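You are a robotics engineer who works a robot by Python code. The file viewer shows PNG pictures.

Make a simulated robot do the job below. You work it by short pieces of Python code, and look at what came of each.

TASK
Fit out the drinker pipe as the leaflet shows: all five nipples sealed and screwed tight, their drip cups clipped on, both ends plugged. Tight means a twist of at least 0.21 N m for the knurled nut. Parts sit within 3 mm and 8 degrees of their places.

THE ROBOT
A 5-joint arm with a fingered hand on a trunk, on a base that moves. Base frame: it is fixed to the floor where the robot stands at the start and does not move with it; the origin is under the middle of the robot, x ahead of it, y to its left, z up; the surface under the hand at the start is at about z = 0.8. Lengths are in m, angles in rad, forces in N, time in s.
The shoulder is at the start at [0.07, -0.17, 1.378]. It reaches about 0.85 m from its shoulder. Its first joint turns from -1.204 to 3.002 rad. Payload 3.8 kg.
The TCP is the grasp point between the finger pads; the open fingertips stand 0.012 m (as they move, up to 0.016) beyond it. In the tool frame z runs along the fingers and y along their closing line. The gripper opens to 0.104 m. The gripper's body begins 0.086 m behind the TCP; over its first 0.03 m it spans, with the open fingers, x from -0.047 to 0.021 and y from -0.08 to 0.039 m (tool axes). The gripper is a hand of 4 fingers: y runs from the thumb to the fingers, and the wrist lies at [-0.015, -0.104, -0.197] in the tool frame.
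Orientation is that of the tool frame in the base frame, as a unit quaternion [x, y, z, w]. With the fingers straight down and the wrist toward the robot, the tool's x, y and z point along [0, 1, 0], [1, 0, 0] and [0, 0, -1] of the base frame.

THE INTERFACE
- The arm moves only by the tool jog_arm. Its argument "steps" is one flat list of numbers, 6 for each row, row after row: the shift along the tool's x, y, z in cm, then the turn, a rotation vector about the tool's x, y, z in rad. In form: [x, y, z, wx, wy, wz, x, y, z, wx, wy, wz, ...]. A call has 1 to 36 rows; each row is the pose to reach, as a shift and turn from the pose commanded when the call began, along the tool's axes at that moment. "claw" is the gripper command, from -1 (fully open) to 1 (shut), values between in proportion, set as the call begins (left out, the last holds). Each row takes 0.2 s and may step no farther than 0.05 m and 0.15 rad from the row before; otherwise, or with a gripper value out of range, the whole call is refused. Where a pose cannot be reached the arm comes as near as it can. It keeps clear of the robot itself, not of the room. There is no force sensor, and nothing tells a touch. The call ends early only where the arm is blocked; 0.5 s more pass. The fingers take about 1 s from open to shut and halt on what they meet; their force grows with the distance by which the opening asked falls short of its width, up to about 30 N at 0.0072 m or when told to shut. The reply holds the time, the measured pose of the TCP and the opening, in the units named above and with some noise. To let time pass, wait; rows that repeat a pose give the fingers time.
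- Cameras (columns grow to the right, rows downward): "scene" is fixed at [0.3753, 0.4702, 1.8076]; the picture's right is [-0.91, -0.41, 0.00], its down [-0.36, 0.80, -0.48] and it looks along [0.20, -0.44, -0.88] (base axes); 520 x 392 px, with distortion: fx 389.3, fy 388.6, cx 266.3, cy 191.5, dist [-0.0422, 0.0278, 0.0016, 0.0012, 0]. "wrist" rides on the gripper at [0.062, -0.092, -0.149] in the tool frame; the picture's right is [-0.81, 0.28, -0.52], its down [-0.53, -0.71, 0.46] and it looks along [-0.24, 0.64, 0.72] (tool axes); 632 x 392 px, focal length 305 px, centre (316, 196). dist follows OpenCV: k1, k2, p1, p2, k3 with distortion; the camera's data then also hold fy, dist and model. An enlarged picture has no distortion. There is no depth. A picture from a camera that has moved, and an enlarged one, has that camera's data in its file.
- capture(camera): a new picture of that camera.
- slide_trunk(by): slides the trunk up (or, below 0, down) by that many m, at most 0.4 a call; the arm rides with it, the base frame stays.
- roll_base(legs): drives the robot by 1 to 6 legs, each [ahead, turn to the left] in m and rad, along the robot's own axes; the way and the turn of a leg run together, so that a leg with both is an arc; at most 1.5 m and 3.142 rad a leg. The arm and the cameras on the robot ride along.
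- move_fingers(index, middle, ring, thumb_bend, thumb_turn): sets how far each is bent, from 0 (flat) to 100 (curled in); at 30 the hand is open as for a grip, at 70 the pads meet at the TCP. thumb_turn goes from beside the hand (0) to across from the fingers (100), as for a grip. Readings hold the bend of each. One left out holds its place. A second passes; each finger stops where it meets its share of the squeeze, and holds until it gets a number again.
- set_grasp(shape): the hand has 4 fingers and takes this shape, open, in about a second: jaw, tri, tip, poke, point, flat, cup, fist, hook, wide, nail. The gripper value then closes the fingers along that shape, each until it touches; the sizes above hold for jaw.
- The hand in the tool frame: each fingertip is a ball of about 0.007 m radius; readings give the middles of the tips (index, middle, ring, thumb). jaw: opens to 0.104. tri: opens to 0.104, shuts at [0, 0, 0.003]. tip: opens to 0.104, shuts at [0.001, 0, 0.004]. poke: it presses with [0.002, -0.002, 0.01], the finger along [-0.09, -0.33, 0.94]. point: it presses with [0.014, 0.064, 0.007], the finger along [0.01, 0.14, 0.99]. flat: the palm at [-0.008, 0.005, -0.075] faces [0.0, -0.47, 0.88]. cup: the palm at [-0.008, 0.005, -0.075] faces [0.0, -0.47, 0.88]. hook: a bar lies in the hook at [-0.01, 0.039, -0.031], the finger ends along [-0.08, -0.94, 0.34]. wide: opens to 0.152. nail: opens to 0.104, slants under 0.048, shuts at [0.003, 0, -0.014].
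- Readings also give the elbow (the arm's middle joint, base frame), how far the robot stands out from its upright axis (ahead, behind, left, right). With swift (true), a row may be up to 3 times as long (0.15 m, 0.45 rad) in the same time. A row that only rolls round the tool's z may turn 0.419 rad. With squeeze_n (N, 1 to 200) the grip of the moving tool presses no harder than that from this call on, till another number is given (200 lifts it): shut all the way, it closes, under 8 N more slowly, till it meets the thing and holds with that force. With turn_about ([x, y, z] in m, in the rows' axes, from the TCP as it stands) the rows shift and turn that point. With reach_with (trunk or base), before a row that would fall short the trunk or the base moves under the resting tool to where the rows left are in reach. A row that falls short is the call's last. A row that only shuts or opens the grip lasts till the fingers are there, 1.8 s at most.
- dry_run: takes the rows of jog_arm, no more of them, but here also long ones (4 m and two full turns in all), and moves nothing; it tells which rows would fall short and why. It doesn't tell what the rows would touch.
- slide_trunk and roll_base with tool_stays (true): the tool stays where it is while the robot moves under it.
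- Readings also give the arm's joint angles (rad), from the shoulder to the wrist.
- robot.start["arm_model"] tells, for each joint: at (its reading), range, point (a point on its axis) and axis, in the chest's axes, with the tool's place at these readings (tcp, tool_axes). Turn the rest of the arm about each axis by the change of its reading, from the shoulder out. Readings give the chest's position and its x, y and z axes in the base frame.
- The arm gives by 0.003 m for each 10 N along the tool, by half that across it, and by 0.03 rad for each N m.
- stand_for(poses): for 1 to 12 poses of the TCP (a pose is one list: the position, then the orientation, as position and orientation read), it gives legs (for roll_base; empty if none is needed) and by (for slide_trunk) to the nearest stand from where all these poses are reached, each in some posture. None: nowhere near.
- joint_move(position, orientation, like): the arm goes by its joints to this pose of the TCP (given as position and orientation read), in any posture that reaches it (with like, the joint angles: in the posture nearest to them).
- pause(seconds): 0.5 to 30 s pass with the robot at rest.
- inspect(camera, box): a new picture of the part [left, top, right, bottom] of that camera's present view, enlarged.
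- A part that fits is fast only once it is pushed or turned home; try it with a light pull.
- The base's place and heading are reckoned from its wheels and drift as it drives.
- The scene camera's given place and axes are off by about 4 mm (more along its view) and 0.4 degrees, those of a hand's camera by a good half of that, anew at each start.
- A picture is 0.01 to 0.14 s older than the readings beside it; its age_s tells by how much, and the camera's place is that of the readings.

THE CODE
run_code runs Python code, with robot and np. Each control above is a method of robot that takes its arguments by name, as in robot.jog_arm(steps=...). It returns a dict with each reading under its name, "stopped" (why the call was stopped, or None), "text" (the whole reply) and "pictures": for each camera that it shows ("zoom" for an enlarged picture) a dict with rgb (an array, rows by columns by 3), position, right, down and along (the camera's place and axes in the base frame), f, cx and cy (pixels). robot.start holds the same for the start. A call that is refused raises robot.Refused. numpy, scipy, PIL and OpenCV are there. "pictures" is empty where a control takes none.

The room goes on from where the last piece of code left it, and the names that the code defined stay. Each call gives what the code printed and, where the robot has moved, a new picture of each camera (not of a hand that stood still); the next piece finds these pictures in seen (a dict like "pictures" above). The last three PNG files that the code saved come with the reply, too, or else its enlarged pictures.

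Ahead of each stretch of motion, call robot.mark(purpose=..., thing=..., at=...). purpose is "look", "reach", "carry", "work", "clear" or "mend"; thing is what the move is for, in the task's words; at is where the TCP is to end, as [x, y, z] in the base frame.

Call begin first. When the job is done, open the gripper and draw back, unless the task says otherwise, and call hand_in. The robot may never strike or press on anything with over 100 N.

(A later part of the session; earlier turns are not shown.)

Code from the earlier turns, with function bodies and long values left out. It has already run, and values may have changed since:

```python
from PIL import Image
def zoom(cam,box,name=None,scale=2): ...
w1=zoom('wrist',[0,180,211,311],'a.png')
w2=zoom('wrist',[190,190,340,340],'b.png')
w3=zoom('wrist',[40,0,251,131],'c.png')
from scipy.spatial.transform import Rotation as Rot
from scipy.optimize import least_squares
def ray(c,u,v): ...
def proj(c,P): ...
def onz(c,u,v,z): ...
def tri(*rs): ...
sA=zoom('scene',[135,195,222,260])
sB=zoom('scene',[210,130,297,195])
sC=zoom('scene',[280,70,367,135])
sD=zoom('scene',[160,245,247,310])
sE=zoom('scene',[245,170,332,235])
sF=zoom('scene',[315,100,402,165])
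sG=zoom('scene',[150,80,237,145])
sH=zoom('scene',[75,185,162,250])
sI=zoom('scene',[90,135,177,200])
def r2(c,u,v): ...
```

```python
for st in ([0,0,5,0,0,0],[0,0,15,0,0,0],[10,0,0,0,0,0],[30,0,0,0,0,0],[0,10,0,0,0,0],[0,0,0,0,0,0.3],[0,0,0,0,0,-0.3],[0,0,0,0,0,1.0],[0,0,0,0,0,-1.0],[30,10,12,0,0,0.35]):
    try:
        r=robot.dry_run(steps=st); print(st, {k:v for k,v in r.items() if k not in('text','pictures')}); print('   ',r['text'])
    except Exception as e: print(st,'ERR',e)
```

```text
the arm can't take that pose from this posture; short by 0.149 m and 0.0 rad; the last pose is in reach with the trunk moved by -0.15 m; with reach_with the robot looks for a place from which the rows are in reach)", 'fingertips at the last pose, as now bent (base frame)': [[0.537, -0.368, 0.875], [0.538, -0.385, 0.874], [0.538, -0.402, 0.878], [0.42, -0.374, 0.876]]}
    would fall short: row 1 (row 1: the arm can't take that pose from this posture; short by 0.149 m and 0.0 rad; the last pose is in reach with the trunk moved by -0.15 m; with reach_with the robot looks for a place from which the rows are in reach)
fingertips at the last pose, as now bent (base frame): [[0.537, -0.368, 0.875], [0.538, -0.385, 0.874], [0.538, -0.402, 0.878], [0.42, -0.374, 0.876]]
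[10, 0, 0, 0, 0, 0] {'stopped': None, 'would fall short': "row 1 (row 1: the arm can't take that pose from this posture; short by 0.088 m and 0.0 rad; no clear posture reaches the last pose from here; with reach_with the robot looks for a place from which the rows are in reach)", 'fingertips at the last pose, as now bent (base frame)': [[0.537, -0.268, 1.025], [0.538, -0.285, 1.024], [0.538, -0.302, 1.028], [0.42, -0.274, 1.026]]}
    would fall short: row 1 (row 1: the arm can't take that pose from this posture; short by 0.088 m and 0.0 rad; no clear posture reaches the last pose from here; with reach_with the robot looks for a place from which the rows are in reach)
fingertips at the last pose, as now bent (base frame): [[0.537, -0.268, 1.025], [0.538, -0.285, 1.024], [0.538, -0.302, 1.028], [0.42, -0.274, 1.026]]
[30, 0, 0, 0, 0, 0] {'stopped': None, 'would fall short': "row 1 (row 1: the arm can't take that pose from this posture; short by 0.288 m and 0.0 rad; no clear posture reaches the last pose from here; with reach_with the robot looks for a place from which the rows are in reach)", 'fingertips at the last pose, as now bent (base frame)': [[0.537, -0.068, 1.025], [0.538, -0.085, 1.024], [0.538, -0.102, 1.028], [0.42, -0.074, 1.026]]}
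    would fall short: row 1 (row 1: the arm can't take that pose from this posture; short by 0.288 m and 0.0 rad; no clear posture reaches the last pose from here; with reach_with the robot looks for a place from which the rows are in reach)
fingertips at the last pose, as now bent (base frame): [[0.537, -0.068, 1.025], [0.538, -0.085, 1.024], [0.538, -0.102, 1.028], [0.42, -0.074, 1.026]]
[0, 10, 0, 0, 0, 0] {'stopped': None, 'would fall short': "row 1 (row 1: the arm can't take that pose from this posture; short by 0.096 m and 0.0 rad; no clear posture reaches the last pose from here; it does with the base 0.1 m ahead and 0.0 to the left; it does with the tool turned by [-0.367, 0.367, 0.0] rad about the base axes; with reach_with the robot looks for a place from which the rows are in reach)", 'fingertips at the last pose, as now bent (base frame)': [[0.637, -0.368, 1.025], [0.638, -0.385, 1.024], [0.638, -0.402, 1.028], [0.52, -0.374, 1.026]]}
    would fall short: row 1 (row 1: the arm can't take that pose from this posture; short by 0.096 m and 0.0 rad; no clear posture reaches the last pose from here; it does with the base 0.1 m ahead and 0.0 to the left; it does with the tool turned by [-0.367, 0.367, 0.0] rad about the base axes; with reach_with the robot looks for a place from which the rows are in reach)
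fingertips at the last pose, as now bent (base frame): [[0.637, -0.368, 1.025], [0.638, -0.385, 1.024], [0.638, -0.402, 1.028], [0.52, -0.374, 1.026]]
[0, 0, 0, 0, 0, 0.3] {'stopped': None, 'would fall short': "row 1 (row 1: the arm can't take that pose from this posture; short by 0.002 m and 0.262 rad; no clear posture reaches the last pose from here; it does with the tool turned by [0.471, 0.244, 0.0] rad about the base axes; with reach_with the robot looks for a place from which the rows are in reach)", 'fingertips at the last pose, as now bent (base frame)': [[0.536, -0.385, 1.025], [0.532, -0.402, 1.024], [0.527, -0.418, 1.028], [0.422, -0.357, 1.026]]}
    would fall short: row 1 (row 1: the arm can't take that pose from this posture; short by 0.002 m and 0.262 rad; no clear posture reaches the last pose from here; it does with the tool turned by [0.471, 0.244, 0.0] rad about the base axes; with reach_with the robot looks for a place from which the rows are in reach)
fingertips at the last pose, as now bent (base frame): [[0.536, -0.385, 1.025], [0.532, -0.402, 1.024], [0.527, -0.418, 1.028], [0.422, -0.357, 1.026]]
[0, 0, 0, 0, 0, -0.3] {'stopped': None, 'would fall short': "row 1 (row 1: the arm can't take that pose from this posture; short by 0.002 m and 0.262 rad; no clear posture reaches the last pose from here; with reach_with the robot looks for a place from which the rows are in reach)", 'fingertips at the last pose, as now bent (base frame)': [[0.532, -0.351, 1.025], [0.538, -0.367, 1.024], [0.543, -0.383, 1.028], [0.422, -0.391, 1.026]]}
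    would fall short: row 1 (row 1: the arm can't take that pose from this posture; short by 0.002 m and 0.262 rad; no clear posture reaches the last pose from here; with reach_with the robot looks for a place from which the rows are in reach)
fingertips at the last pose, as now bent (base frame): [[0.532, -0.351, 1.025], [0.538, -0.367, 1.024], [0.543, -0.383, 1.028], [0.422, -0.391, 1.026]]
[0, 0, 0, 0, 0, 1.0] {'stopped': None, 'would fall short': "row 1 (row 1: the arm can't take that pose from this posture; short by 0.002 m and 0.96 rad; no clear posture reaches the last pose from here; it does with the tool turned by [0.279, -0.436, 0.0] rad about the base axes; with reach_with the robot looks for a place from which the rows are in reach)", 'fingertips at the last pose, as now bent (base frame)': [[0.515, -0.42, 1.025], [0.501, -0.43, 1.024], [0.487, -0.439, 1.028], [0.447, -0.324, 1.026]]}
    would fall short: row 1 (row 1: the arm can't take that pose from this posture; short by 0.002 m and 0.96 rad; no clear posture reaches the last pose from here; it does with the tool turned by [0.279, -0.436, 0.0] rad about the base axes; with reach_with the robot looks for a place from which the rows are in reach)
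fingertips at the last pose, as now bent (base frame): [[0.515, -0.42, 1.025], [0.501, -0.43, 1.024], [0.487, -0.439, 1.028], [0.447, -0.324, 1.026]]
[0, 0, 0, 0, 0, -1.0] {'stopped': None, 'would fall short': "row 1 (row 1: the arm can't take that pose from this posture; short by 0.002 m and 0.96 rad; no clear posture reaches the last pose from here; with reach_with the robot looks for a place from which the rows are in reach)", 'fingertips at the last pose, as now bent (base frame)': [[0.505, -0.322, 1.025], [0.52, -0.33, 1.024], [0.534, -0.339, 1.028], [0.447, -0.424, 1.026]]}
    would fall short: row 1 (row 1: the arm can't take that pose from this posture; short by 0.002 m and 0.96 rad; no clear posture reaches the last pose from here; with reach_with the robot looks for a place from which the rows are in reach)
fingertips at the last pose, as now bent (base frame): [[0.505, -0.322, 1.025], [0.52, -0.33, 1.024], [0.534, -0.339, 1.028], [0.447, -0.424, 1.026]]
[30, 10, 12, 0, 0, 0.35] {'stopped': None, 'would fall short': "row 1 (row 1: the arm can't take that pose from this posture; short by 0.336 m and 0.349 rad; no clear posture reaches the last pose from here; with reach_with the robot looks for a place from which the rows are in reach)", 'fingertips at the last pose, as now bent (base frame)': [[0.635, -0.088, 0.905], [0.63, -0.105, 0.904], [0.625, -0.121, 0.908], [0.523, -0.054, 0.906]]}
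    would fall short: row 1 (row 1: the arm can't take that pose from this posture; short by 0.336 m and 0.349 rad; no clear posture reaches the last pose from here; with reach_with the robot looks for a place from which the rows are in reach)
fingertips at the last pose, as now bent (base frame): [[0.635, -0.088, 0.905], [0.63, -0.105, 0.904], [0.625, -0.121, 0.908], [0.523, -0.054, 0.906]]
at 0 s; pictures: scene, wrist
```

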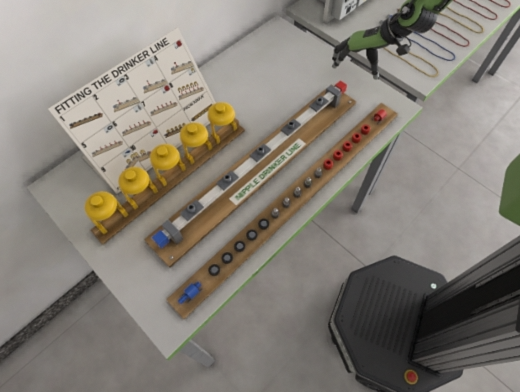

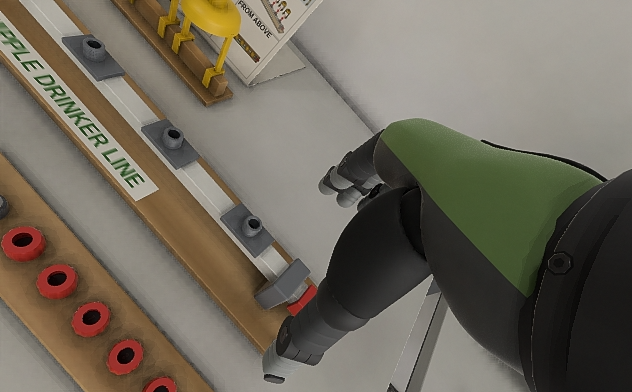

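```python
AM=robot.start['arm_model']
Q0=np.array(AM['at']); PT=np.array(AM['point']); AX=np.array(AM['axis']); RNG=np.array(AM['range'])
ACT=[0,1,3,5,6]
for i in ACT: AX[i]/=np.linalg.norm(AX[i])
T0p=np.array(AM['tcp']); T0R=np.array(AM['tool_axes']).T
U,_,Vt=np.linalg.svd(T0R); T0R=U@Vt
def rodr(a,t):
    K=np.array([[0,-a[2],a[1]],[a[2],0,-a[0]],[-a[1],a[0],0]])
    return np.eye(3)+np.sin(t)*K+(1-np.cos(t))*K@K
def fk(q5,full=False):
    R=np.eye(3);p=np.zeros(3);pts=[];axs=[]
    for k,i in enumerate(ACT):
        pts.append(R@PT[i]+p);axs.append(R@AX[i])
        Ri=rodr(AX[i],q5[k]-Q0[i])
        p=p+R@(PT[i]-Ri@PT[i]);R=R@Ri
    P=R@T0p+p;RR=R@T0R
    return (P,RR,np.array(pts),np.array(axs)) if full else (P,RR)
LO=RNG[ACT,0];HI=RNG[ACT,1]
def Rz(a): return rodr(np.array([0,0,1.]),a)
RD=np.array([[0,1,0],[1,0,0],[0,0,-1.]]).T
def Rdown(yaw): return Rz(yaw)@RD
print('wrist in tool',T0R.T@(PT[5]-T0p),T0R.T@(PT[6]-T0p),'axis7',T0R.T@AX[6])
print('upper',np.linalg.norm(PT[3]-PT[1]),'fore',np.linalg.norm(PT[5]-PT[3]))
print('plane offsets',[(PT[i]-PT[1])@AX[3] for i in (2,3,4,5,6)], AX[1]@AX[3], AX[1]@(PT[3]-PT[1]), np.cross(PT[6]-PT[5],AX[6]))
def ik_yawfree(P,q0):
    def f(q):
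        p,R=fk(q); return np.r_[p-P,0.3*R[0,2],0.3*R[1,2],0.3*(R[2,2]+1)]
    s=least_squares(f,np.clip(q0,LO+1e-6,HI-1e-6),bounds=(LO,HI)); 
    p,R=fk(s.x)
    return s.x,s.cost,np.arctan2(R[1,1],R[0,1])
rng=np.random.default_rng(0)
for P in ([0.48,-0.37,-0.35],[0.5,-0.2,-0.35],[0.5,0,-0.35],[0.6,-0.2,-0.35],[0.6,-0.37,-0.35],[0.5,-0.37,-0.45],[0.5,-0.2,-0.45],[0.6,-0.2,-0.45],[0.5,-0.2,-0.55],[0.6,-0.2,-0.2]):
    sols=[]
    for t in range(25):
        q,c,y=ik_yawfree(np.array(P),rng.uniform(LO,HI))
        if c<1e-9 and not any(np.abs(q-s[0]).max()<0.01 for s in sols): sols.append((q,y))
    print(P)
    for q,y in sols: print('    ',q,'yaw',round(np.degrees(y),1),'elbow',fk(q,True)[2][2])
```

```text
wrist in tool [-0.015  -0.1045 -0.1972] [-0.015  -0.0714 -0.1533] axis7 [-0.      0.6018  0.7986]
upper 0.34087818938735287 fore 0.285058467686894
plane offsets [np.float64(4.915911416073124e-05), np.float64(-2.3479576901914887e-05), np.float64(9.999819801192826e-08), np.float64(-9.9798201652814e-06), np.float64(6.35988539586658e-06)] -3.0218766319175394e-05 -0.02963052428359846 [-0.  0. -0.]
[0.48, -0.37, -0.35]
     [ 0.1992  0.5215  1.995  -1.8093  0.9472] yaw -54.5 elbow [ 0.1573 -0.3384 -0.2826]
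     [-0.9349  2.1983  1.9445 -0.3902  2.2164] yaw -1.3 elbow [ 0.2479 -0.4441  0.0947]
[0.5, -0.2, -0.35]
     [ 0.2035  0.1218  2.1193 -1.6882  0.1994] yaw -10.6 elbow [ 0.1671 -0.2105 -0.324 ]
[0.5, 0, -0.35]
     [ 0.263  -0.378   1.9647 -1.7008 -0.6334] yaw 36.3 elbow [ 0.1806 -0.0439 -0.297 ]
[0.6, -0.2, -0.35]
     [ 0.4543  0.0922  1.7256 -1.5405  0.1382] yaw -8.7 elbow [ 0.245  -0.2005 -0.2907]
[0.6, -0.37, -0.35]
     [ 0.5019  0.3972  1.5496 -1.5298  0.599 ] yaw -40.0 elbow [ 0.2466 -0.3006 -0.2601]
[0.5, -0.37, -0.45]
     [ 0.108   0.4533  1.7403 -1.381   0.8093] yaw -43.0 elbow [ 0.1323 -0.318  -0.3002]
[0.5, -0.2, -0.45]
     [ 0.0653  0.1085  1.9027 -1.3305  0.1808] yaw -8.7 elbow [ 0.1215 -0.206  -0.3348]
[0.6, -0.2, -0.45]
     [ 0.3527  0.0828  1.5136 -1.2258  0.1297] yaw -7.6 elbow [ 0.2147 -0.1973 -0.3072]
[0.5, -0.2, -0.55]
     [ 0.0304  0.0902  1.5886 -0.9789  0.1505] yaw -7.1 elbow [ 0.1098 -0.1998 -0.337 ]
[0.6, -0.2, -0.2]
     [ 0.7435  0.0986  1.8463 -1.95    0.1211] yaw -9.4 elbow [ 0.3205 -0.2026 -0.2286]
at 0 s; pictures: none, as the robot has not moved
```

```python
for st in ([0,0,1,0,0,0],[0,0,2,0,0,0],[0,0,3,0,0,0],[0,0,4,0,0,0],[0,0,5,0,0,0],[0,0,8,0,0,0],[0,0,-2,0,0,0],[0,0,-4,0,0,0],[0,0,-6,0,0,0],[0,0,0,0,0,0.02],[0,0,0,0,0,0.05],[0,0,0,0,0,-0.05],[0,0,0,0,0,-0.1],[0,0,0,0,0,0.1]):
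    r=robot.dry_run(steps=st); print(st, r['would fall short'])
r=robot.stand_for(poses=[[0.56,-0.354,0.95,0.707,0.707,0,0]]); print(r['text'])
r=robot.stand_for(poses=[[0.74,0.134,0.95,*Rot.from_matrix(Rdown(-0.356)).as_quat()]]); print(r['text'])
```

```text
[0, 0, 1, 0, 0, 0] row 1 (row 1: the arm can't take that pose from this posture; short by 0.009 m and 0.0 rad; no clear posture reaches the last pose from here; it does with the tool turned by [-0.367, -0.367, 0.0] rad about the base axes; with reach_with the robot looks for a place from which the rows are in reach)
[0, 0, 2, 0, 0, 0] row 1 (row 1: the arm can't take that pose from this posture; short by 0.018 m and 0.0 rad; no clear posture reaches the last pose from here; it does with the tool turned by [-0.367, -0.367, 0.0] rad about the base axes; with reach_with the robot looks for a place from which the rows are in reach)
[0, 0, 3, 0, 0, 0] row 1 (row 1: the arm can't take that pose from this posture; short by 0.028 m and 0.0 rad; no clear posture reaches the last pose from here; it does with the tool turned by [0.0, -0.524, 0.0] rad about the base axes; with reach_with the robot looks for a place from which the rows are in reach)
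[0, 0, 4, 0, 0, 0] row 1 (row 1: the arm can't take that pose from this posture; short by 0.038 m and 0.0 rad; no clear posture reaches the last pose from here; it does with the tool turned by [-0.262, 0.0, 0.0] rad about the base axes; with reach_with the robot looks for a place from which the rows are in reach)
[0, 0, 5, 0, 0, 0] row 1 (row 1: the arm can't take that pose from this posture; short by 0.049 m and 0.0 rad; the last pose is in reach with the trunk moved by -0.05 m; with reach_with the robot looks for a place from which the rows are in reach)
[0, 0, 8, 0, 0, 0] row 1 (row 1: the arm can't take that pose from this posture; short by 0.078 m and 0.0 rad; no clear posture reaches the last pose from here; with reach_with the robot looks for a place from which the rows are in reach)
[0, 0, -2, 0, 0, 0] row 1 (row 1: the arm can't take that pose from this posture; short by 0.019 m and 0.0 rad; no clear posture reaches the last pose from here; with reach_with the robot looks for a place from which the rows are in reach)
[0, 0, -4, 0, 0, 0] row 1 (row 1: the arm can't take that pose from this posture; short by 0.039 m and 0.0 rad; no clear posture reaches the last pose from here; it does with the tool turned by [-0.192, -0.192, 0.0] rad about the base axes; with reach_with the robot looks for a place from which the rows are in reach)
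[0, 0, -6, 0, 0, 0] row 1 (row 1: the arm can't take that pose from this posture; short by 0.059 m and 0.0 rad; no clear posture reaches the last pose from here; it does with the base -0.1 m ahead and 0.0 to the left; it does with the tool turned by [0.524, 0.0, 0.0] rad about the base axes; with reach_with the robot looks for a place from which the rows are in reach)
Traceback (most recent call last):
  File "code10", line 3, in <module>
    r=robot.dry_run(steps=st); print(st, r['would fall short'])
                                         ~^^^^^^^^^^^^^^^^^^^^
KeyError: 'would fall short'
at 0 s; pictures: scene, wrist
```

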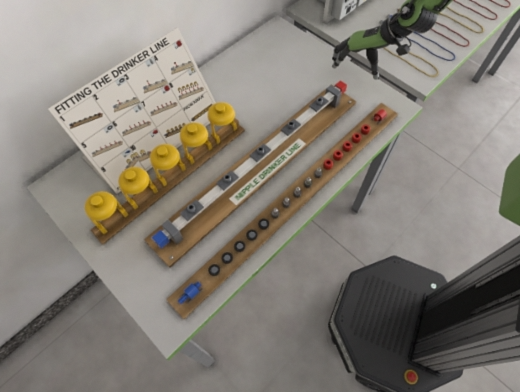

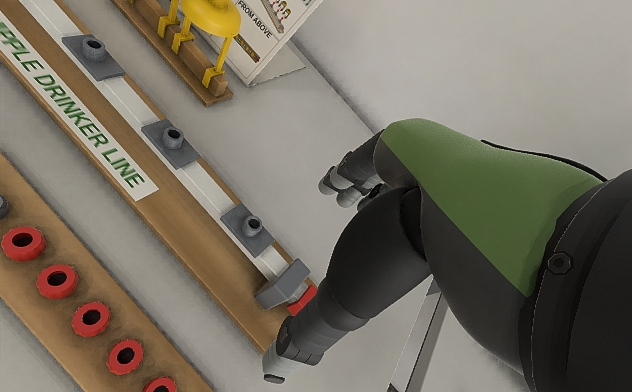

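```python
def o2(c,u,v,z): return onz(c,u/2,v/2,z)
seats=np.array([o2(sA,669,151,.890),o2(sB,203,565,.890),o2(sB,601,232,.890),o2(sC,130,645,.890),o2(sC,471,361,.890)])
print(seats, np.linalg.norm(np.diff(seats,axis=0),axis=1))
UU=seats[0]-seats[4];UU[2]=0;UU/=np.linalg.norm(UU); VV=np.array([UU[1],-UU[0],0]); OO=seats[2].copy();OO[2]=0
print('U',UU,'V',VV,'heading',np.degrees(np.arctan2(VV[1],VV[0])))
def L(P): P=np.asarray(P); return np.stack([(P-OO)@UU,(P-OO)@VV,P[...,2]],-1)
def W(l): l=np.asarray(l,float); return OO+l[...,0:1]*UU+l[...,1:2]*VV+l[...,2:3]*np.array([0,0,1.])
print('seats',L(seats))
print('nuts',L(np.array([o2(sF,*p,.829) for p in [(160,752),(276,643),(390,538),(500,435),(608,334)]])))
for z in (.815,.83): print('rings',z,L(np.array([o2(sD,650,298,z),o2(sD,803,153,z),o2(sD,951,14,z),o2(sE,223,648,z)])))
for z in (.84,.85,.86): print('nip top',z,L(np.array([o2(sE,*p,z) for p in [(364,466),(501,339),(632,215),(762,95)]])))
print('strip corners',L(np.array([o2(sD,79,656,.81),o2(sF,791,37,.81),o2(sF,992,170,.81)])))
print('table edge',L(np.array([o2(sD,690,770,.8),o2(sF,1030,340,.8)])))
print('blue block',L(np.array([o2(sA,*p,.873) for p in [(203,511),(307,422),(384,503),(281,595)]])))
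print('red block',L(np.array([o2(sC,*p,.873) for p in [(653,183),(721,126),(801,180),(734,237)]])))
for z in (.95,.96,.97): print('knobs',z,L(np.array([o2(sH,252,190,z),o2(sI,483,476,z),o2(sI,860,197,z),o2(sG,504,582,z),o2(sG,836,331,z)])))
print('robot',L(np.zeros(3)))
cam=seen['scene']
im=robot.capture(camera='scene')['pictures']['scene']['rgb']
Image.fromarray(im).resize((1560,1176),Image.LANCZOS).save('a.png')
```

```text
[[ 0.7421  0.134   0.89  ]
 [ 0.6972  0.0119  0.89  ]
 [ 0.6518 -0.11    0.89  ]
 [ 0.6066 -0.2319  0.89  ]
 [ 0.5607 -0.3544  0.89  ]] [0.1301 0.1301 0.13   0.1308]
U [0.3481 0.9375 0.    ] V [ 0.9375 -0.3481  0.    ] heading -20.37054208309887
seats [[ 0.2602 -0.0003  0.89  ]
 [ 0.1301  0.0001  0.89  ]
 [ 0.      0.      0.89  ]
 [-0.13    0.0001  0.89  ]
 [-0.2607 -0.0003  0.89  ]]
nuts [[-0.1378 -0.1499  0.829 ]
 [-0.1841 -0.1498  0.829 ]
 [-0.2302 -0.1501  0.829 ]
 [-0.2764 -0.1501  0.829 ]
 [-0.3229 -0.1501  0.829 ]]
rings 0.815 [[ 0.3212 -0.1467  0.815 ]
 [ 0.2749 -0.1464  0.815 ]
 [ 0.2289 -0.1463  0.815 ]
 [ 0.1364 -0.1472  0.815 ]]
rings 0.83 [[ 0.3232 -0.1515  0.83  ]
 [ 0.2775 -0.1512  0.83  ]
 [ 0.2322 -0.1511  0.83  ]
 [ 0.1411 -0.152   0.83  ]]
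nip top 0.84 [[ 0.0887 -0.1463  0.84  ]
 [ 0.0421 -0.1464  0.84  ]
 [-0.0042 -0.146   0.84  ]
 [-0.0509 -0.1462  0.84  ]]
nip top 0.85 [[ 0.0924 -0.1496  0.85  ]
 [ 0.0463 -0.1497  0.85  ]
 [ 0.0005 -0.1493  0.85  ]
 [-0.0457 -0.1495  0.85  ]]
nip top 0.86 [[ 0.0961 -0.1528  0.86  ]
 [ 0.0505 -0.1529  0.86  ]
 [ 0.0051 -0.1526  0.86  ]
 [-0.0406 -0.1527  0.86  ]]
strip corners [[ 0.4585 -0.1163  0.81  ]
 [-0.4583 -0.1169  0.81  ]
 [-0.458  -0.1855  0.81  ]]
table edge [[ 0.3827 -0.225   0.8   ]
 [-0.4248 -0.2248  0.8   ]]
blue block [[ 0.384   0.0139  0.873 ]
 [ 0.3552  0.0143  0.873 ]
 [ 0.3554 -0.0127  0.873 ]
 [ 0.3842 -0.0135  0.873 ]]
red block [[-0.3567  0.0142  0.873 ]
 [-0.386   0.0142  0.873 ]
 [-0.3857 -0.0139  0.873 ]
 [-0.3568 -0.014   0.873 ]]
knobs 0.95 [[0.4268 0.1551 0.95  ]
 [0.321  0.1553 0.95  ]
 [0.2169 0.1548 0.95  ]
 [0.1114 0.1549 0.95  ]
 [0.0059 0.1556 0.95  ]]
knobs 0.96 [[0.427  0.148  0.96  ]
 [0.3225 0.1481 0.96  ]
 [0.2196 0.1476 0.96  ]
 [0.1153 0.1477 0.96  ]
 [0.0111 0.1484 0.96  ]]
knobs 0.97 [[0.4273 0.1408 0.97  ]
 [0.324  0.141  0.97  ]
 [0.2223 0.1404 0.97  ]
 [0.1193 0.1406 0.97  ]
 [0.0162 0.1412 0.97  ]]
robot [-0.1237 -0.6493  0.    ]
at 0 s; pictures: a.png
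```

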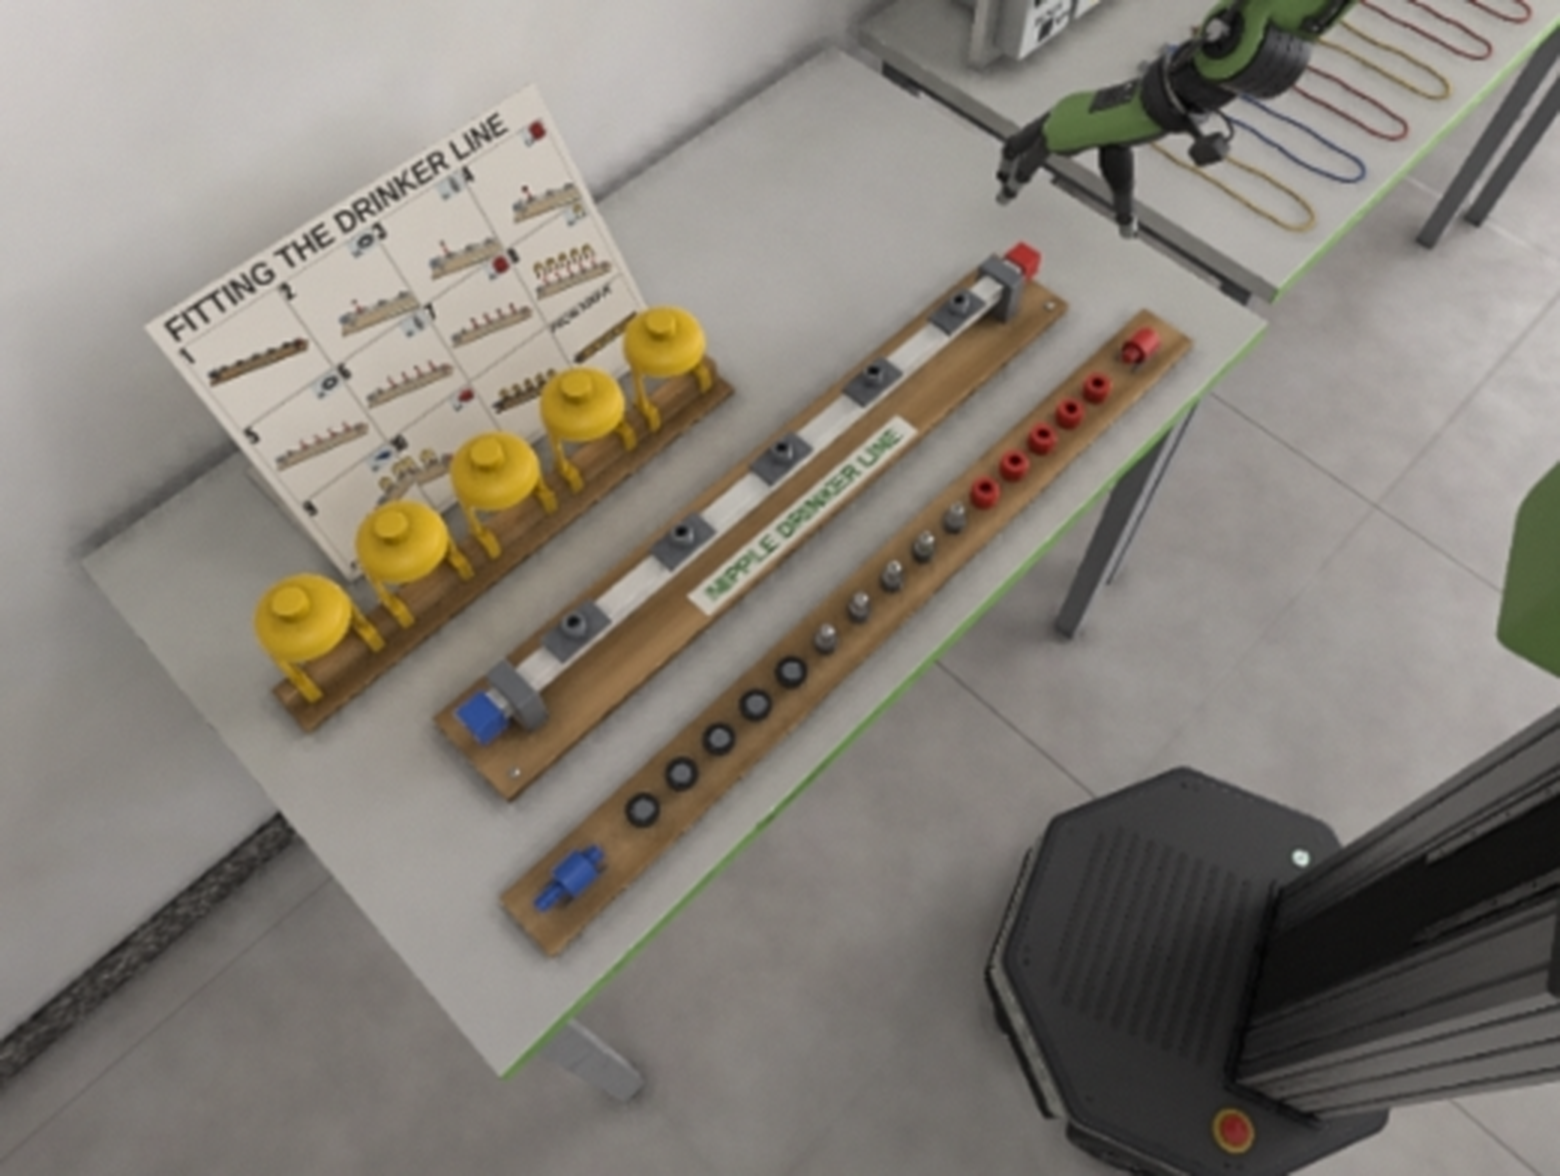

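```python
# bench frame B: x across (away), y along pipe (to the blue end)
HB=np.arctan2(VV[1],VV[0])
RB=Rz(HB)
def toB(P): return (np.asarray(P)-OO)@RB
def frB(p): return OO+np.asarray(p,float)@RB.T
def jac(q):
    p,R,pts,axs=fk(q,True)
    return p,R,np.vstack([np.cross(axs,p-pts).T,axs.T])
def ik5(P,q0,a=np.array([0,0,1.]),tgt=np.array([0,0,-1.]),off=np.zeros(3),it=40):
    # point off (tool frame) at P, tool axis a along tgt, yaw free
    q=np.array(q0,float)
    for _ in range(it):
        p,R,pts,axs=fk(q,True); p=p+R@off; d=R@a
        J=np.vstack([np.cross(axs,p-pts).T,0.3*np.cross(axs,d).T])
        e=np.r_[P-p,0.3*(tgt-d)]
        if np.linalg.norm(e)<1e-7: break
        dq=np.linalg.solve(J.T@J+1e-7*np.eye(5),J.T@e)
        q+=dq*min(1,0.3/max(np.abs(dq).max(),1e-9))
    return q,np.linalg.norm(e),np.arctan2(R[1,1],R[0,1])
QN=np.array([0.3,0.1,1.7,-1.3,0.15])
for z in (-0.35,-0.45,-0.55,-0.62):
    print('z',z,' cols y=',np.round(np.arange(0.1,-0.81,-0.1),1))
    for x in (0.7,0.6,0.5,0.4,0.3,0.2):
        row=[];q=ik5(np.array([x,-0.184,z]),QN)[0]; res={}
        for sgn in (1,-1):
            qq=q.copy()
            for y in np.arange(-0.18,0.11 if sgn>0 else -0.81,0.02*sgn):
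                qq2,e,yaw=ik5(np.array([x,y,z]),qq)
                ok=e<1e-5 and np.all(qq2>LO) and np.all(qq2<HI)
                if e<1e-5: qq=qq2
                res[round(y,2)]=f'{np.degrees(yaw):5.0f}' if ok else ('    -' if e>1e-5 else '   L%d'%np.argmax((qq2<LO)|(qq2>HI)))
        print('  x',x,' '.join(res.get(round(y,2),'    ?') for y in np.arange(0.1,-0.81,-0.1)))
```

```text
z -0.35  cols y= [ 0.1  0.  -0.1 -0.2 -0.3 -0.4 -0.5 -0.6 -0.7 -0.8]
  x 0.7    33    22     8    -7   -21   -34   -39     -     -     -
  x 0.6    L1    29    10    -9   -27   -45   -59   -65     -     -
  x 0.5    L1    36    13   -11   -34   -59   -83   -94   -87     -
  x 0.4    L1    L1    15   -12   -42    L3     -    L3  -128     -
  x 0.3     -    L1    L2    L2    L2     -     -     -  -175  -126
  x 0.2     -     -     -     -     -     -     -     -     -     -
z -0.45  cols y= [ 0.1  0.  -0.1 -0.2 -0.3 -0.4 -0.5 -0.6 -0.7 -0.8]
  x 0.7     -    20     7    -6   -19   -30     -     -     -     -
  x 0.6    40    25     9    -8   -24   -40   -53     -     -     -
  x 0.5    L1    30    10    -9   -28   -50   -71   -84     -     -
  x 0.4    L1    L1    11    -9   -31   -61  -115  -145  -115     -
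  x 0.3     -    L1     9    -7   -25   -77     -     -  -156     -
  x 0.2    L1     -    L1     2     -     -     -    42    -4     -
z -0.55  cols y= [ 0.1  0.  -0.1 -0.2 -0.3 -0.4 -0.5 -0.6 -0.7 -0.8]
  x 0.7     -     -     -     -     -     -     -     -     -     -
  x 0.6    35    22     8    -6   -21   -34     -     -     -     -
  x 0.5    L1    24     8    -7   -23   -40   -57   -67     -     -
  x 0.4    L1    25     8    -7   -23   -42   -69   -97     -     -
  x 0.3    L1    L1     6    -5   -17   -33     -     -  -125     -
  x 0.2    L1    L1     1    -1    -0    10     8   -15     -     -
z -0.62  cols y= [ 0.1  0.  -0.1 -0.2 -0.3 -0.4 -0.5 -0.6 -0.7 -0.8]
  x 0.7     -     -     -     -     -     -     -     -     -     -
  x 0.6     -    19     7    -6   -18     -     -     -     -     -
  x 0.5    36    21     7    -6   -20   -34   -48     -     -     -
  x 0.4    L1    21     7    -6   -19   -35   -54   -73     -     -
  x 0.3    L1    17     6    -5   -15   -28   -50  -133     -     -
  x 0.2    L1    L1     3    -2    -7   -12   -23     -     -     -
at 0 s; pictures: none, as the robot has not moved
```

```python
def ikpinch(P,psi,q0,off=np.zeros(3),it=40):
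    return ik5(P,q0,a=np.array([0,1.,0]),tgt=np.array([np.cos(psi),np.sin(psi),0]),off=off,it=it)
def roll_of(R): return np.arcsin(np.clip(R[2,0],-1,1))
def sweep(P,q,yaw0,maxroll):
    out=[]
    for s in (1,-1):
        qq=q.copy();last=0
        for d in np.arange(3,150,3):
            q2,e,_=ikpinch(P,yaw0+s*np.radians(d),qq,it=12)
            if e>1e-5 or np.any(q2<LO+0.03) or np.any(q2>HI-0.03) or abs(roll_of(fk(q2)[1]))>maxroll or np.abs(q2-qq).max()>0.35: break
            qq=q2;last=d
        out.append(last)
    return out
import time
t=time.time()
for z in (-0.35,-0.42,-0.5,-0.58):
    print('z',z,' cols y=',np.round(np.arange(0.0,-0.71,-0.1),1))
    for x in (0.6,0.5,0.45,0.4,0.35,0.3,0.25):
        q=ik5(np.array([x,-0.184,z]),QN)[0]; res={}
        for sgn in (1,-1):
            qq=q.copy()
            for y in np.arange(-0.18,0.01 if sgn>0 else -0.71,0.02*sgn):
                qq2,e,yaw=ik5(np.array([x,y,z]),qq,it=15)
                ok=e<1e-5 and np.all(qq2>LO) and np.all(qq2<HI)
                if e<1e-5: qq=qq2
                if ok and abs(round(y,2)*10-round(y*10))<1e-6:
                    a,b=sweep(np.array([x,y,z]),qq,yaw,np.radians(15)); res[round(y,2)]=f'{a:4d}/{b:<3d}'
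        print('  x %.2f'%x,' '.join(res.get(round(y,2),'    -   ') for y in np.arange(0.0,-0.71,-0.1)))
print(time.time()-t)
```

```text
z -0.35  cols y= [ 0.  -0.1 -0.2 -0.3 -0.4 -0.5 -0.6 -0.7]
  x 0.60   18/21    21/21    21/18    21/18    24/18    24/18    21/18      -   
  x 0.50    0/0     21/21    21/18    24/18    24/15    27/15    27/15    24/21 
  x 0.45     -      21/21    21/18    24/15    27/12      -      33/12    27/18 
  x 0.40     -      21/21    21/18    24/15      -        -        -      30/18 
  x 0.35     -        -        -       0/0       -        -        -        -   
  x 0.30     -        -        -        -        -        -        -        -   
  x 0.25     -        -        -        -        -        -        -        -   
z -0.42  cols y= [ 0.  -0.1 -0.2 -0.3 -0.4 -0.5 -0.6 -0.7]
  x 0.60   18/21    18/21    21/18    21/18    21/18    24/18    21/21      -   
  x 0.50    9/24    21/21    21/18    24/18    24/15    27/12    27/15    21/24 
  x 0.45     -      21/21    21/18    24/15    27/12    30/9     33/12    27/18 
  x 0.40     -      18/21    21/18    24/15    30/9       -      54/6     30/18 
  x 0.35     -      18/21    21/18    24/12    33/6       -        -        -   
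  x 0.30     -       0/0      0/0     27/6       -        -        -        -   
  x 0.25     -        -        -        -        -        -        -        -   
z -0.5  cols y= [ 0.  -0.1 -0.2 -0.3 -0.4 -0.5 -0.6 -0.7]
  x 0.60   18/21    18/21    21/18    21/18    21/15    21/15      -        -   
  x 0.50   18/24    18/21    21/18    21/18    24/15    24/12    24/15      -   
  x 0.45    6/24    18/21    21/18    21/15    24/12    27/9     30/12      -   
  x 0.40     -      18/21    21/18    24/15    27/12    36/6     39/6     27/18 
  x 0.35     -      18/21    21/18    24/12    30/6       -        -      30/18 
  x 0.30     -      18/21    21/18    24/12    36/0       -        -        -   
  x 0.25     -      15/21    21/15    21/6     24/21    24/24    27/21      -   
z -0.58  cols y= [ 0.  -0.1 -0.2 -0.3 -0.4 -0.5 -0.6 -0.7]
  x 0.60   18/21    18/21    21/18    21/18    21/18      -        -        -   
  x 0.50   18/21    18/21    21/18    21/18    24/15    24/15      -        -   
  x 0.45   18/21    18/21    21/18    21/15    24/15    24/12    27/12      -   
  x 0.40   15/24    18/21    21/18    21/15    24/12    27/9     30/9       -   
  x 0.35    0/0     18/21    21/18    21/15    24/12    30/3     48/3       -   
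  x 0.30     -      18/21    21/18    21/15    24/9     39/0       -        -   
  x 0.25     -      18/21    18/18    21/15    24/9     33/0       -        -   
10.422486782073975
at 0 s; pictures: none, as the robot has not moved
```

```python
def rel(pB,st):  # st = bx,by,theta,chest z
    d=np.asarray(pB,float)-np.array([st[0],st[1],st[3]]); return Rz(-st[2])@d
def ikn(P,a=np.array([0,0,1.]),off=np.zeros(3)):
    # normal branch, by continuation from the shoulder's plane
    r=np.hypot(P[0]-0.07,P[1]+0.184)
    P0=np.array([0.07+r,-0.184,P[2]]); q,e,y=ik5(P0,QN,a=a,off=off)
    if e>1e-5: return q,e,y
    az=np.arctan2(P[1]+0.184,P[0]-0.07)
    for t in np.linspace(0,az,int(abs(az)/0.15)+2)[1:]:
        q,e,y=ik5(np.array([0.07+r*np.cos(t),-0.184+r*np.sin(t),P[2]]),q,a=a,off=off,it=15)
        if e>1e-5: break
    return q,e,y
def info(pB,st):
    q,e,y=ikn(rel(pB,st)); m=min((q-LO).min(),(HI-q).min())
    return (np.degrees(y+st[2]),m if e<1e-5 else -1,q)
picks=[(-0.15,y,0.825) for y in (0.322,0.138,-0.092,-0.138,-0.322)]
places=[(0,y,z) for y,z in ((0.26,0.88),(0.26,0.95),(0,0.9),(-0.26,0.88),(-0.26,0.95))]
for st in ([-0.56,0.2,0,1.42],[-0.56,0.26,0,1.42],[-0.6,0.2,0,1.42],[-0.58,0.1,0.2,1.42],[-0.58,0.15,0.2,1.42],[-0.58,0.05,0.35,1.42],[-0.55,0.05,0.35,1.42],[-0.58,-0.05,0.5,1.42],[-0.55,0.0,0.5,1.42],[-0.52,0.35,-0.2,1.42]):
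    print(st,' picks',' '.join('%4.0f(%.2f)'%info(p,st)[:2] for p in picks),' places',' '.join('%4.0f(%.2f)'%info(p,st)[:2] for p in places))
```

```text
[-0.56, 0.2, 0, 1.42]  picks   44(-0.10)   13(0.20)  -19(0.69)  -26(0.78)  -63(0.99)  places   32(0.06)   37(0.03)   -7(0.48)  -46(0.85)  -52(0.82)
[-0.56, 0.26, 0, 1.42]  picks   33(-0.02)    4(0.33)  -29(0.80)  -37(0.87)  -75(0.85)  places   23(0.15)   26(0.12)  -17(0.59)  -53(0.67)  -60(0.88)
[-0.6, 0.2, 0, 1.42]  picks   43(-0.06)   13(0.22)  -20(0.67)  -27(0.75)  -59(0.96)  places   30(0.09)   34(0.06)   -7(0.48)  -42(0.67)  -47(0.86)
[-0.58, 0.1, 0.2, 1.42]  picks   56(-0.06)   27(0.18)   -5(0.67)  -11(0.77)  -48(0.86)  places   39(0.12)   42(0.08)    2(0.51)  -41(0.92)  -51(0.67)
[-0.58, 0.15, 0.2, 1.42]  picks   48(-0.01)   19(0.28)  -12(0.78)  -18(0.82)  -75(0.89)  places   33(0.17)   35(0.15)   -6(0.60)  -51(0.97)  -63(0.64)
[-0.58, 0.05, 0.35, 1.42]  picks   59(-0.00)   33(0.22)    4(0.71)   -2(0.73)  -28(0.61)  places   41(0.18)   44(0.16)    5(0.58)  -44(0.87)  -60(0.48)
[-0.55, 0.05, 0.35, 1.42]  picks   62(-0.04)   34(0.18)    6(0.69)    2(0.65)  -13(0.48)  places   44(0.15)   47(0.12)    7(0.57)  -44(0.84)  -66(0.39)
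[-0.58, -0.05, 0.5, 1.42]  picks   66(0.03)   45(0.19)   17(0.62)   13(0.72)    4(0.45)  places   48(0.20)   50(0.18)   16(0.55)  -31(0.86)  -50(0.43)
[-0.55, 0.0, 0.5, 1.42]  picks   65(0.02)   40(0.22)   16(0.63)   13(0.57)   18(0.31)  places   45(0.22)   47(0.20)   10(0.64)  -50(0.69)  -99(-1.00)
[-0.52, 0.35, -0.2, 1.42]  picks   18(-0.04)   -9(0.36)  -42(0.78)  -49(0.83)  -33(-1.00)  places   15(0.10)   19(0.07)  -25(0.55)  -15(-1.00)  -58(0.63)
at 0 s; pictures: none, as the robot has not moved
```

```python
h1=zoom('scene',[315,30,402,95],'a.png')
h2=zoom('wrist',[290,150,395,215],'b.png')
h3=zoom('wrist',[235,327,340,392],'c.png')
S0=robot.start
Rt=Rot.from_quat(S0['orientation']).as_matrix(); Pt=np.array(S0['position'])
tips=Pt+np.array(S0['fingertips'])@Rt.T
for h in (h1,h2,h3): print(2*proj(h,tips), h['f'])
```

```text
[[236.3564 443.2527]
 [252.8382 395.7949]
 [282.7859 333.8707]
 [725.2822 566.58  ]] 2287.8
[[ 401.2087  436.4336]
 [ 626.5872  574.7192]
 [ 889.3836  699.0073]
 [-205.302  2535.8366]] 1833.9
[[ 1063.2087 -1693.5664]
 [ 1288.5872 -1555.2808]
 [ 1551.3836 -1430.9927]
 [  456.698    405.8366]] 1833.9
at 0 s; pictures: a.png, b.png, c.png
```

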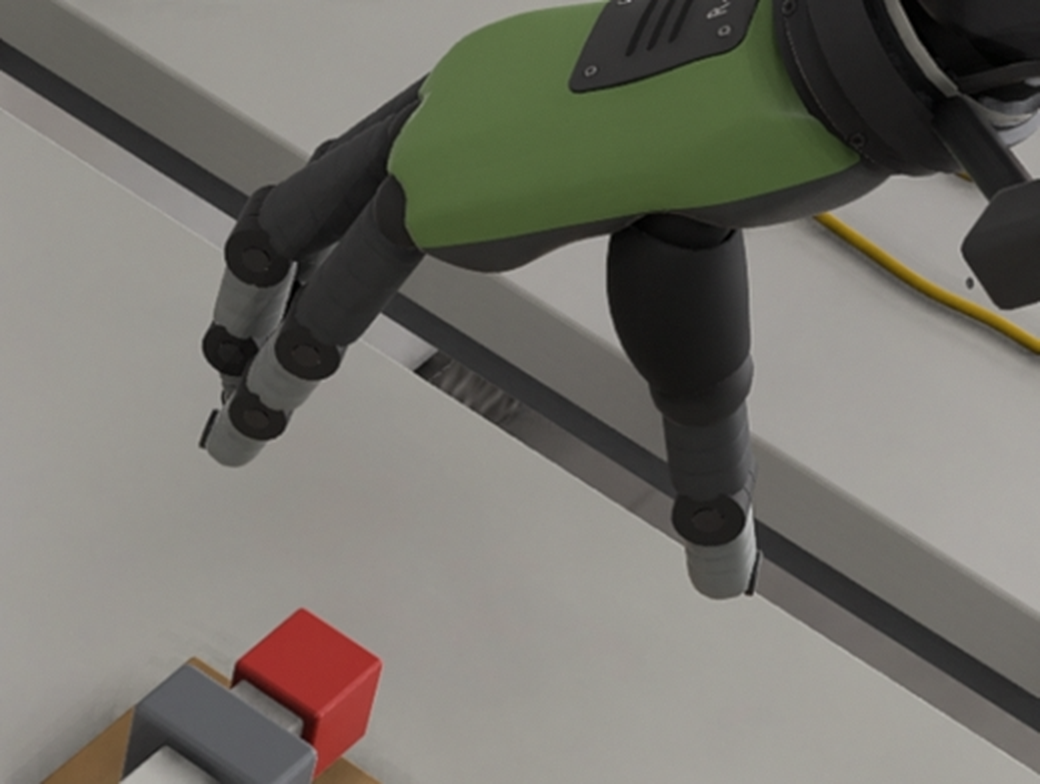

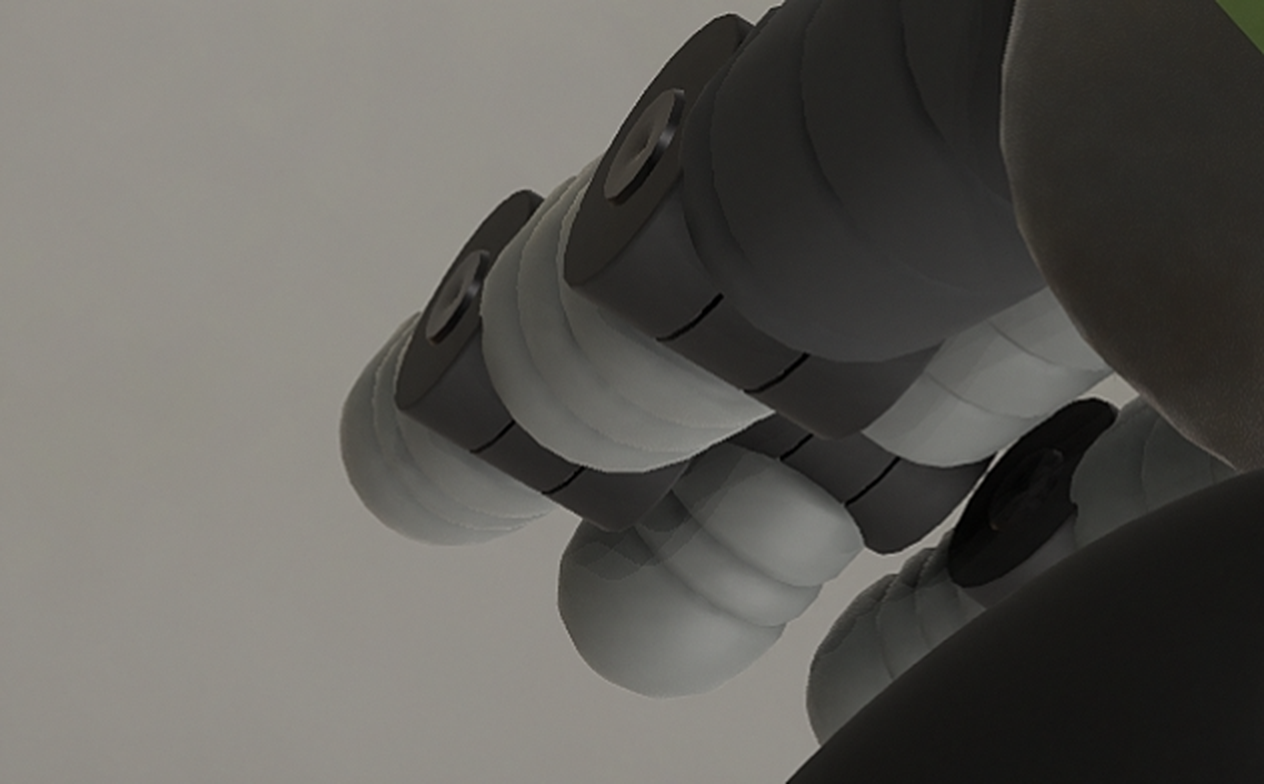

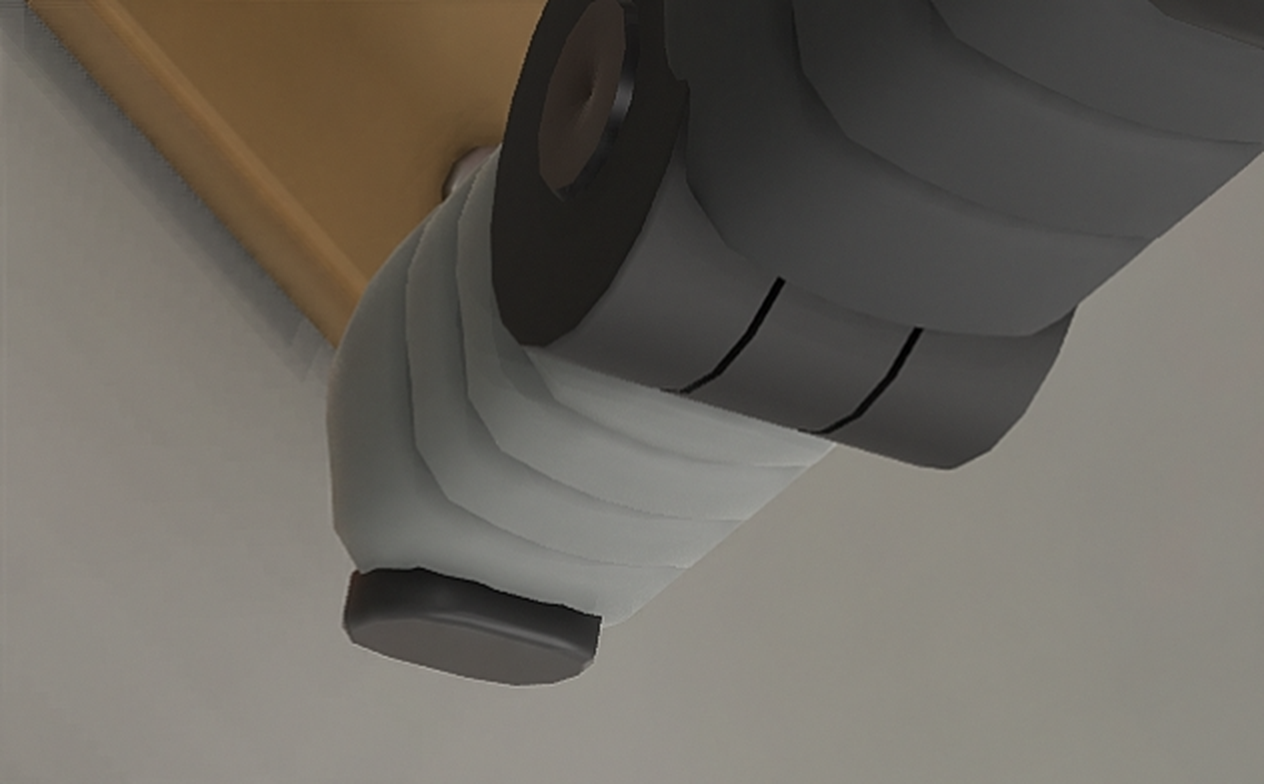

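```python
picks=[(-0.15,y,z) for y,z in ((0.322,0.825),(0.322,0.92),(0.276,0.825),(0.138,0.825),(-0.138,0.825),(-0.322,0.825),(-0.322,0.93))]
for h in (1.379,1.42,1.46):
  for st in ([-0.60,0.10,0.35,h],[-0.60,0.08,0.35,h],[-0.58,0.10,0.35,h],[-0.62,0.08,0.35,h],[-0.6,0.05,0.45,h],[-0.62,0.13,0.25,h]):
    print(st,' picks',' '.join('%4.0f(%.2f)'%info(p,st)[:2] for p in picks),' places',' '.join('%4.0f(%.2f)'%info(p,st)[:2] for p in places))
st=[-0.60,0.09,0.35,1.42]
qa=Q0[ACT]; qb=info((-0.15,0.138,0.93),st)[2]; print(qb)
for t in np.linspace(0,1,11):
    p,R,pts,_=fk(qa+(qb-qa)*t,True); print(round(t,1),p,'tool z',R[:,2],'elbow',pts[2])
```

```text
[-0.6, 0.1, 0.35, 1.379]  picks   53(0.03)   61(-0.03)   46(0.09)   26(0.32)  -14(0.69)  -83(-1.00) -109(-1.00)  places   35(0.25)   36(0.23)   -6(0.69)  -67(0.62)  -86(0.25)
[-0.6, 0.08, 0.35, 1.379]  picks   56(0.01)   64(-0.05)   49(0.06)   28(0.28)  -11(0.67)  -52(-1.00)  -75(-1.00)  places   37(0.22)   39(0.20)   -2(0.65)  -60(0.65)  -77(0.29)
[-0.58, 0.1, 0.35, 1.379]  picks   55(0.01)   64(-0.06)   48(0.06)   27(0.30)  -10(0.64)  -88(-1.00) -114(-1.00)  places   36(0.23)   38(0.21)   -5(0.69)  -73(0.53) -100(0.11)
[-0.62, 0.08, 0.35, 1.379]  picks   54(0.04)   61(-0.02)   48(0.09)   27(0.30)  -13(0.72)  -48(-1.00) -124(-1.00)  places   36(0.24)   37(0.22)   -3(0.65)  -57(0.71)  -71(0.38)
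[-0.6, 0.05, 0.45, 1.379]  picks   57(0.06)   64(0.00)   51(0.11)   32(0.32)   -4(0.64)  -73(-1.00) -111(-1.00)  places   38(0.27)   39(0.26)   -1(0.71)  -78(0.43) -111(-1.00)
[-0.62, 0.13, 0.25, 1.379]  picks   50(0.02)   58(-0.05)   43(0.07)   21(0.30)  -22(0.78) -111(-1.00) -108(-1.00)  places   33(0.21)   34(0.19)   -6(0.63)  -54(0.84)  -64(0.54)
[-0.6, 0.1, 0.35, 1.42]  picks   51(0.06)   57(-0.00)   44(0.11)   25(0.33)  -10(0.75)  -41(-1.00)  -89(-1.00)  places   34(0.25)   35(0.24)   -4(0.67)  -56(0.86)  -75(0.46)
[-0.6, 0.08, 0.35, 1.42]  picks   53(0.04)   61(-0.02)   47(0.09)   28(0.29)   -7(0.77)  -58(-1.00) -111(-1.00)  places   36(0.23)   38(0.21)   -0(0.64)  -51(0.88)  -68(0.49)
[-0.58, 0.1, 0.35, 1.42]  picks   52(0.04)   60(-0.03)   45(0.09)   26(0.31)   -7(0.69)  -38(-1.00)  -92(-1.00)  places   35(0.24)   37(0.22)   -3(0.67)  -59(0.80)  -84(0.35)
[-0.62, 0.08, 0.35, 1.42]  picks   52(0.07)   58(0.00)   46(0.11)   27(0.31)  -10(0.83)  -57(-1.00) -106(-1.00)  places   35(0.25)   36(0.23)   -1(0.64)  -49(0.93)  -63(0.57)
[-0.6, 0.05, 0.45, 1.42]  picks   55(0.09)   61(0.03)   49(0.13)   31(0.32)   -1(0.69)  -23(0.53)  -83(-1.00)  places   37(0.28)   38(0.27)    1(0.69)  -59(0.73)  -97(0.20)
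[-0.62, 0.13, 0.25, 1.42]  picks   47(0.05)   54(-0.02)   41(0.10)   21(0.31)  -18(0.86)  -70(0.94)  -94(-1.00)  places   32(0.22)   33(0.20)   -5(0.62)  -48(0.96)  -58(0.71)
[-0.6, 0.1, 0.35, 1.46]  picks   48(0.09)   54(0.02)   42(0.14)   25(0.33)   -8(0.81)  -43(0.82) -109(-1.00)  places   33(0.26)   34(0.25)   -2(0.65)  -47(0.99)  -64(0.68)
[-0.6, 0.08, 0.35, 1.46]  picks   51(0.07)   57(0.00)   45(0.12)   27(0.30)   -5(0.82)  -36(0.79)  -76(-1.00)  places   35(0.24)   37(0.22)    1(0.62)  -42(0.97)  -58(0.71)
[-0.58, 0.1, 0.35, 1.46]  picks   50(0.07)   56(-0.00)   44(0.12)   26(0.32)   -5(0.75)  -36(0.73)  -50(-1.00)  places   34(0.25)   36(0.23)   -1(0.65)  -48(1.00)  -69(0.60)
[-0.62, 0.08, 0.35, 1.46]  picks   50(0.09)   55(0.03)   44(0.14)   26(0.32)   -7(0.82)  -41(0.88)  -79(-1.00)  places   34(0.26)   35(0.24)    0(0.62)  -41(0.94)  -54(0.77)
[-0.6, 0.05, 0.45, 1.46]  picks   53(0.11)   58(0.05)   48(0.15)   31(0.33)    1(0.75)  -20(0.64)  -43(-1.00)  places   36(0.29)   38(0.28)    3(0.67)  -46(1.01)  -72(0.51)
[-0.62, 0.13, 0.25, 1.46]  picks   45(0.07)   51(0.01)   39(0.12)   20(0.32)  -15(0.81)  -52(1.00) -124(-1.00)  places   30(0.23)   32(0.21)   -4(0.60)  -42(0.74)  -52(0.89)
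[-0.1271 -0.118   1.9636 -1.1991 -0.195 ]
0.0 [ 0.4787 -0.3737 -0.3498] tool z [-0.     -0.0001 -1.    ] elbow [ 0.2415 -0.4489  0.0924]
0.1 [ 0.4704 -0.4184 -0.3487] tool z [ 0.1073 -0.0653 -0.9921] elbow [ 0.1823 -0.4853  0.0603]
0.2 [ 0.4542 -0.4521 -0.3581] tool z [ 0.1734 -0.1373 -0.9752] elbow [ 0.1252 -0.5052  0.0149]
0.3 [ 0.4338 -0.4711 -0.378 ] tool z [ 0.1972 -0.2027 -0.9592] elbow [ 0.0747 -0.5076 -0.0408]
0.4 [ 0.4136 -0.4723 -0.4064] tool z [ 0.1846 -0.2495 -0.9506] elbow [ 0.0346 -0.4922 -0.1029]
0.5 [ 0.3975 -0.4539 -0.4395] tool z [ 0.1469 -0.2689 -0.9519] elbow [ 0.0074 -0.46   -0.1665]
0.6 [ 0.3889 -0.4155 -0.4724] tool z [ 0.0974 -0.258  -0.9612] elbow [-0.0056 -0.4125 -0.2264]
0.7 [ 0.3895 -0.3584 -0.4994] tool z [ 0.0489 -0.2192 -0.9745] elbow [-0.0049 -0.3523 -0.2775]
0.8 [ 0.3995 -0.2855 -0.5145] tool z [ 0.0117 -0.1587 -0.9873] elbow [ 0.0078 -0.2826 -0.3153]
0.9 [ 0.4171 -0.2007 -0.5126] tool z [-0.0064 -0.0838 -0.9965] elbow [ 0.0296 -0.2069 -0.3363]
1.0 [ 0.4392 -0.1092 -0.49  ] tool z [ 0. -0. -1.] elbow [ 0.0566 -0.1292 -0.3382]
at 0 s; pictures: none, as the robot has not moved
```

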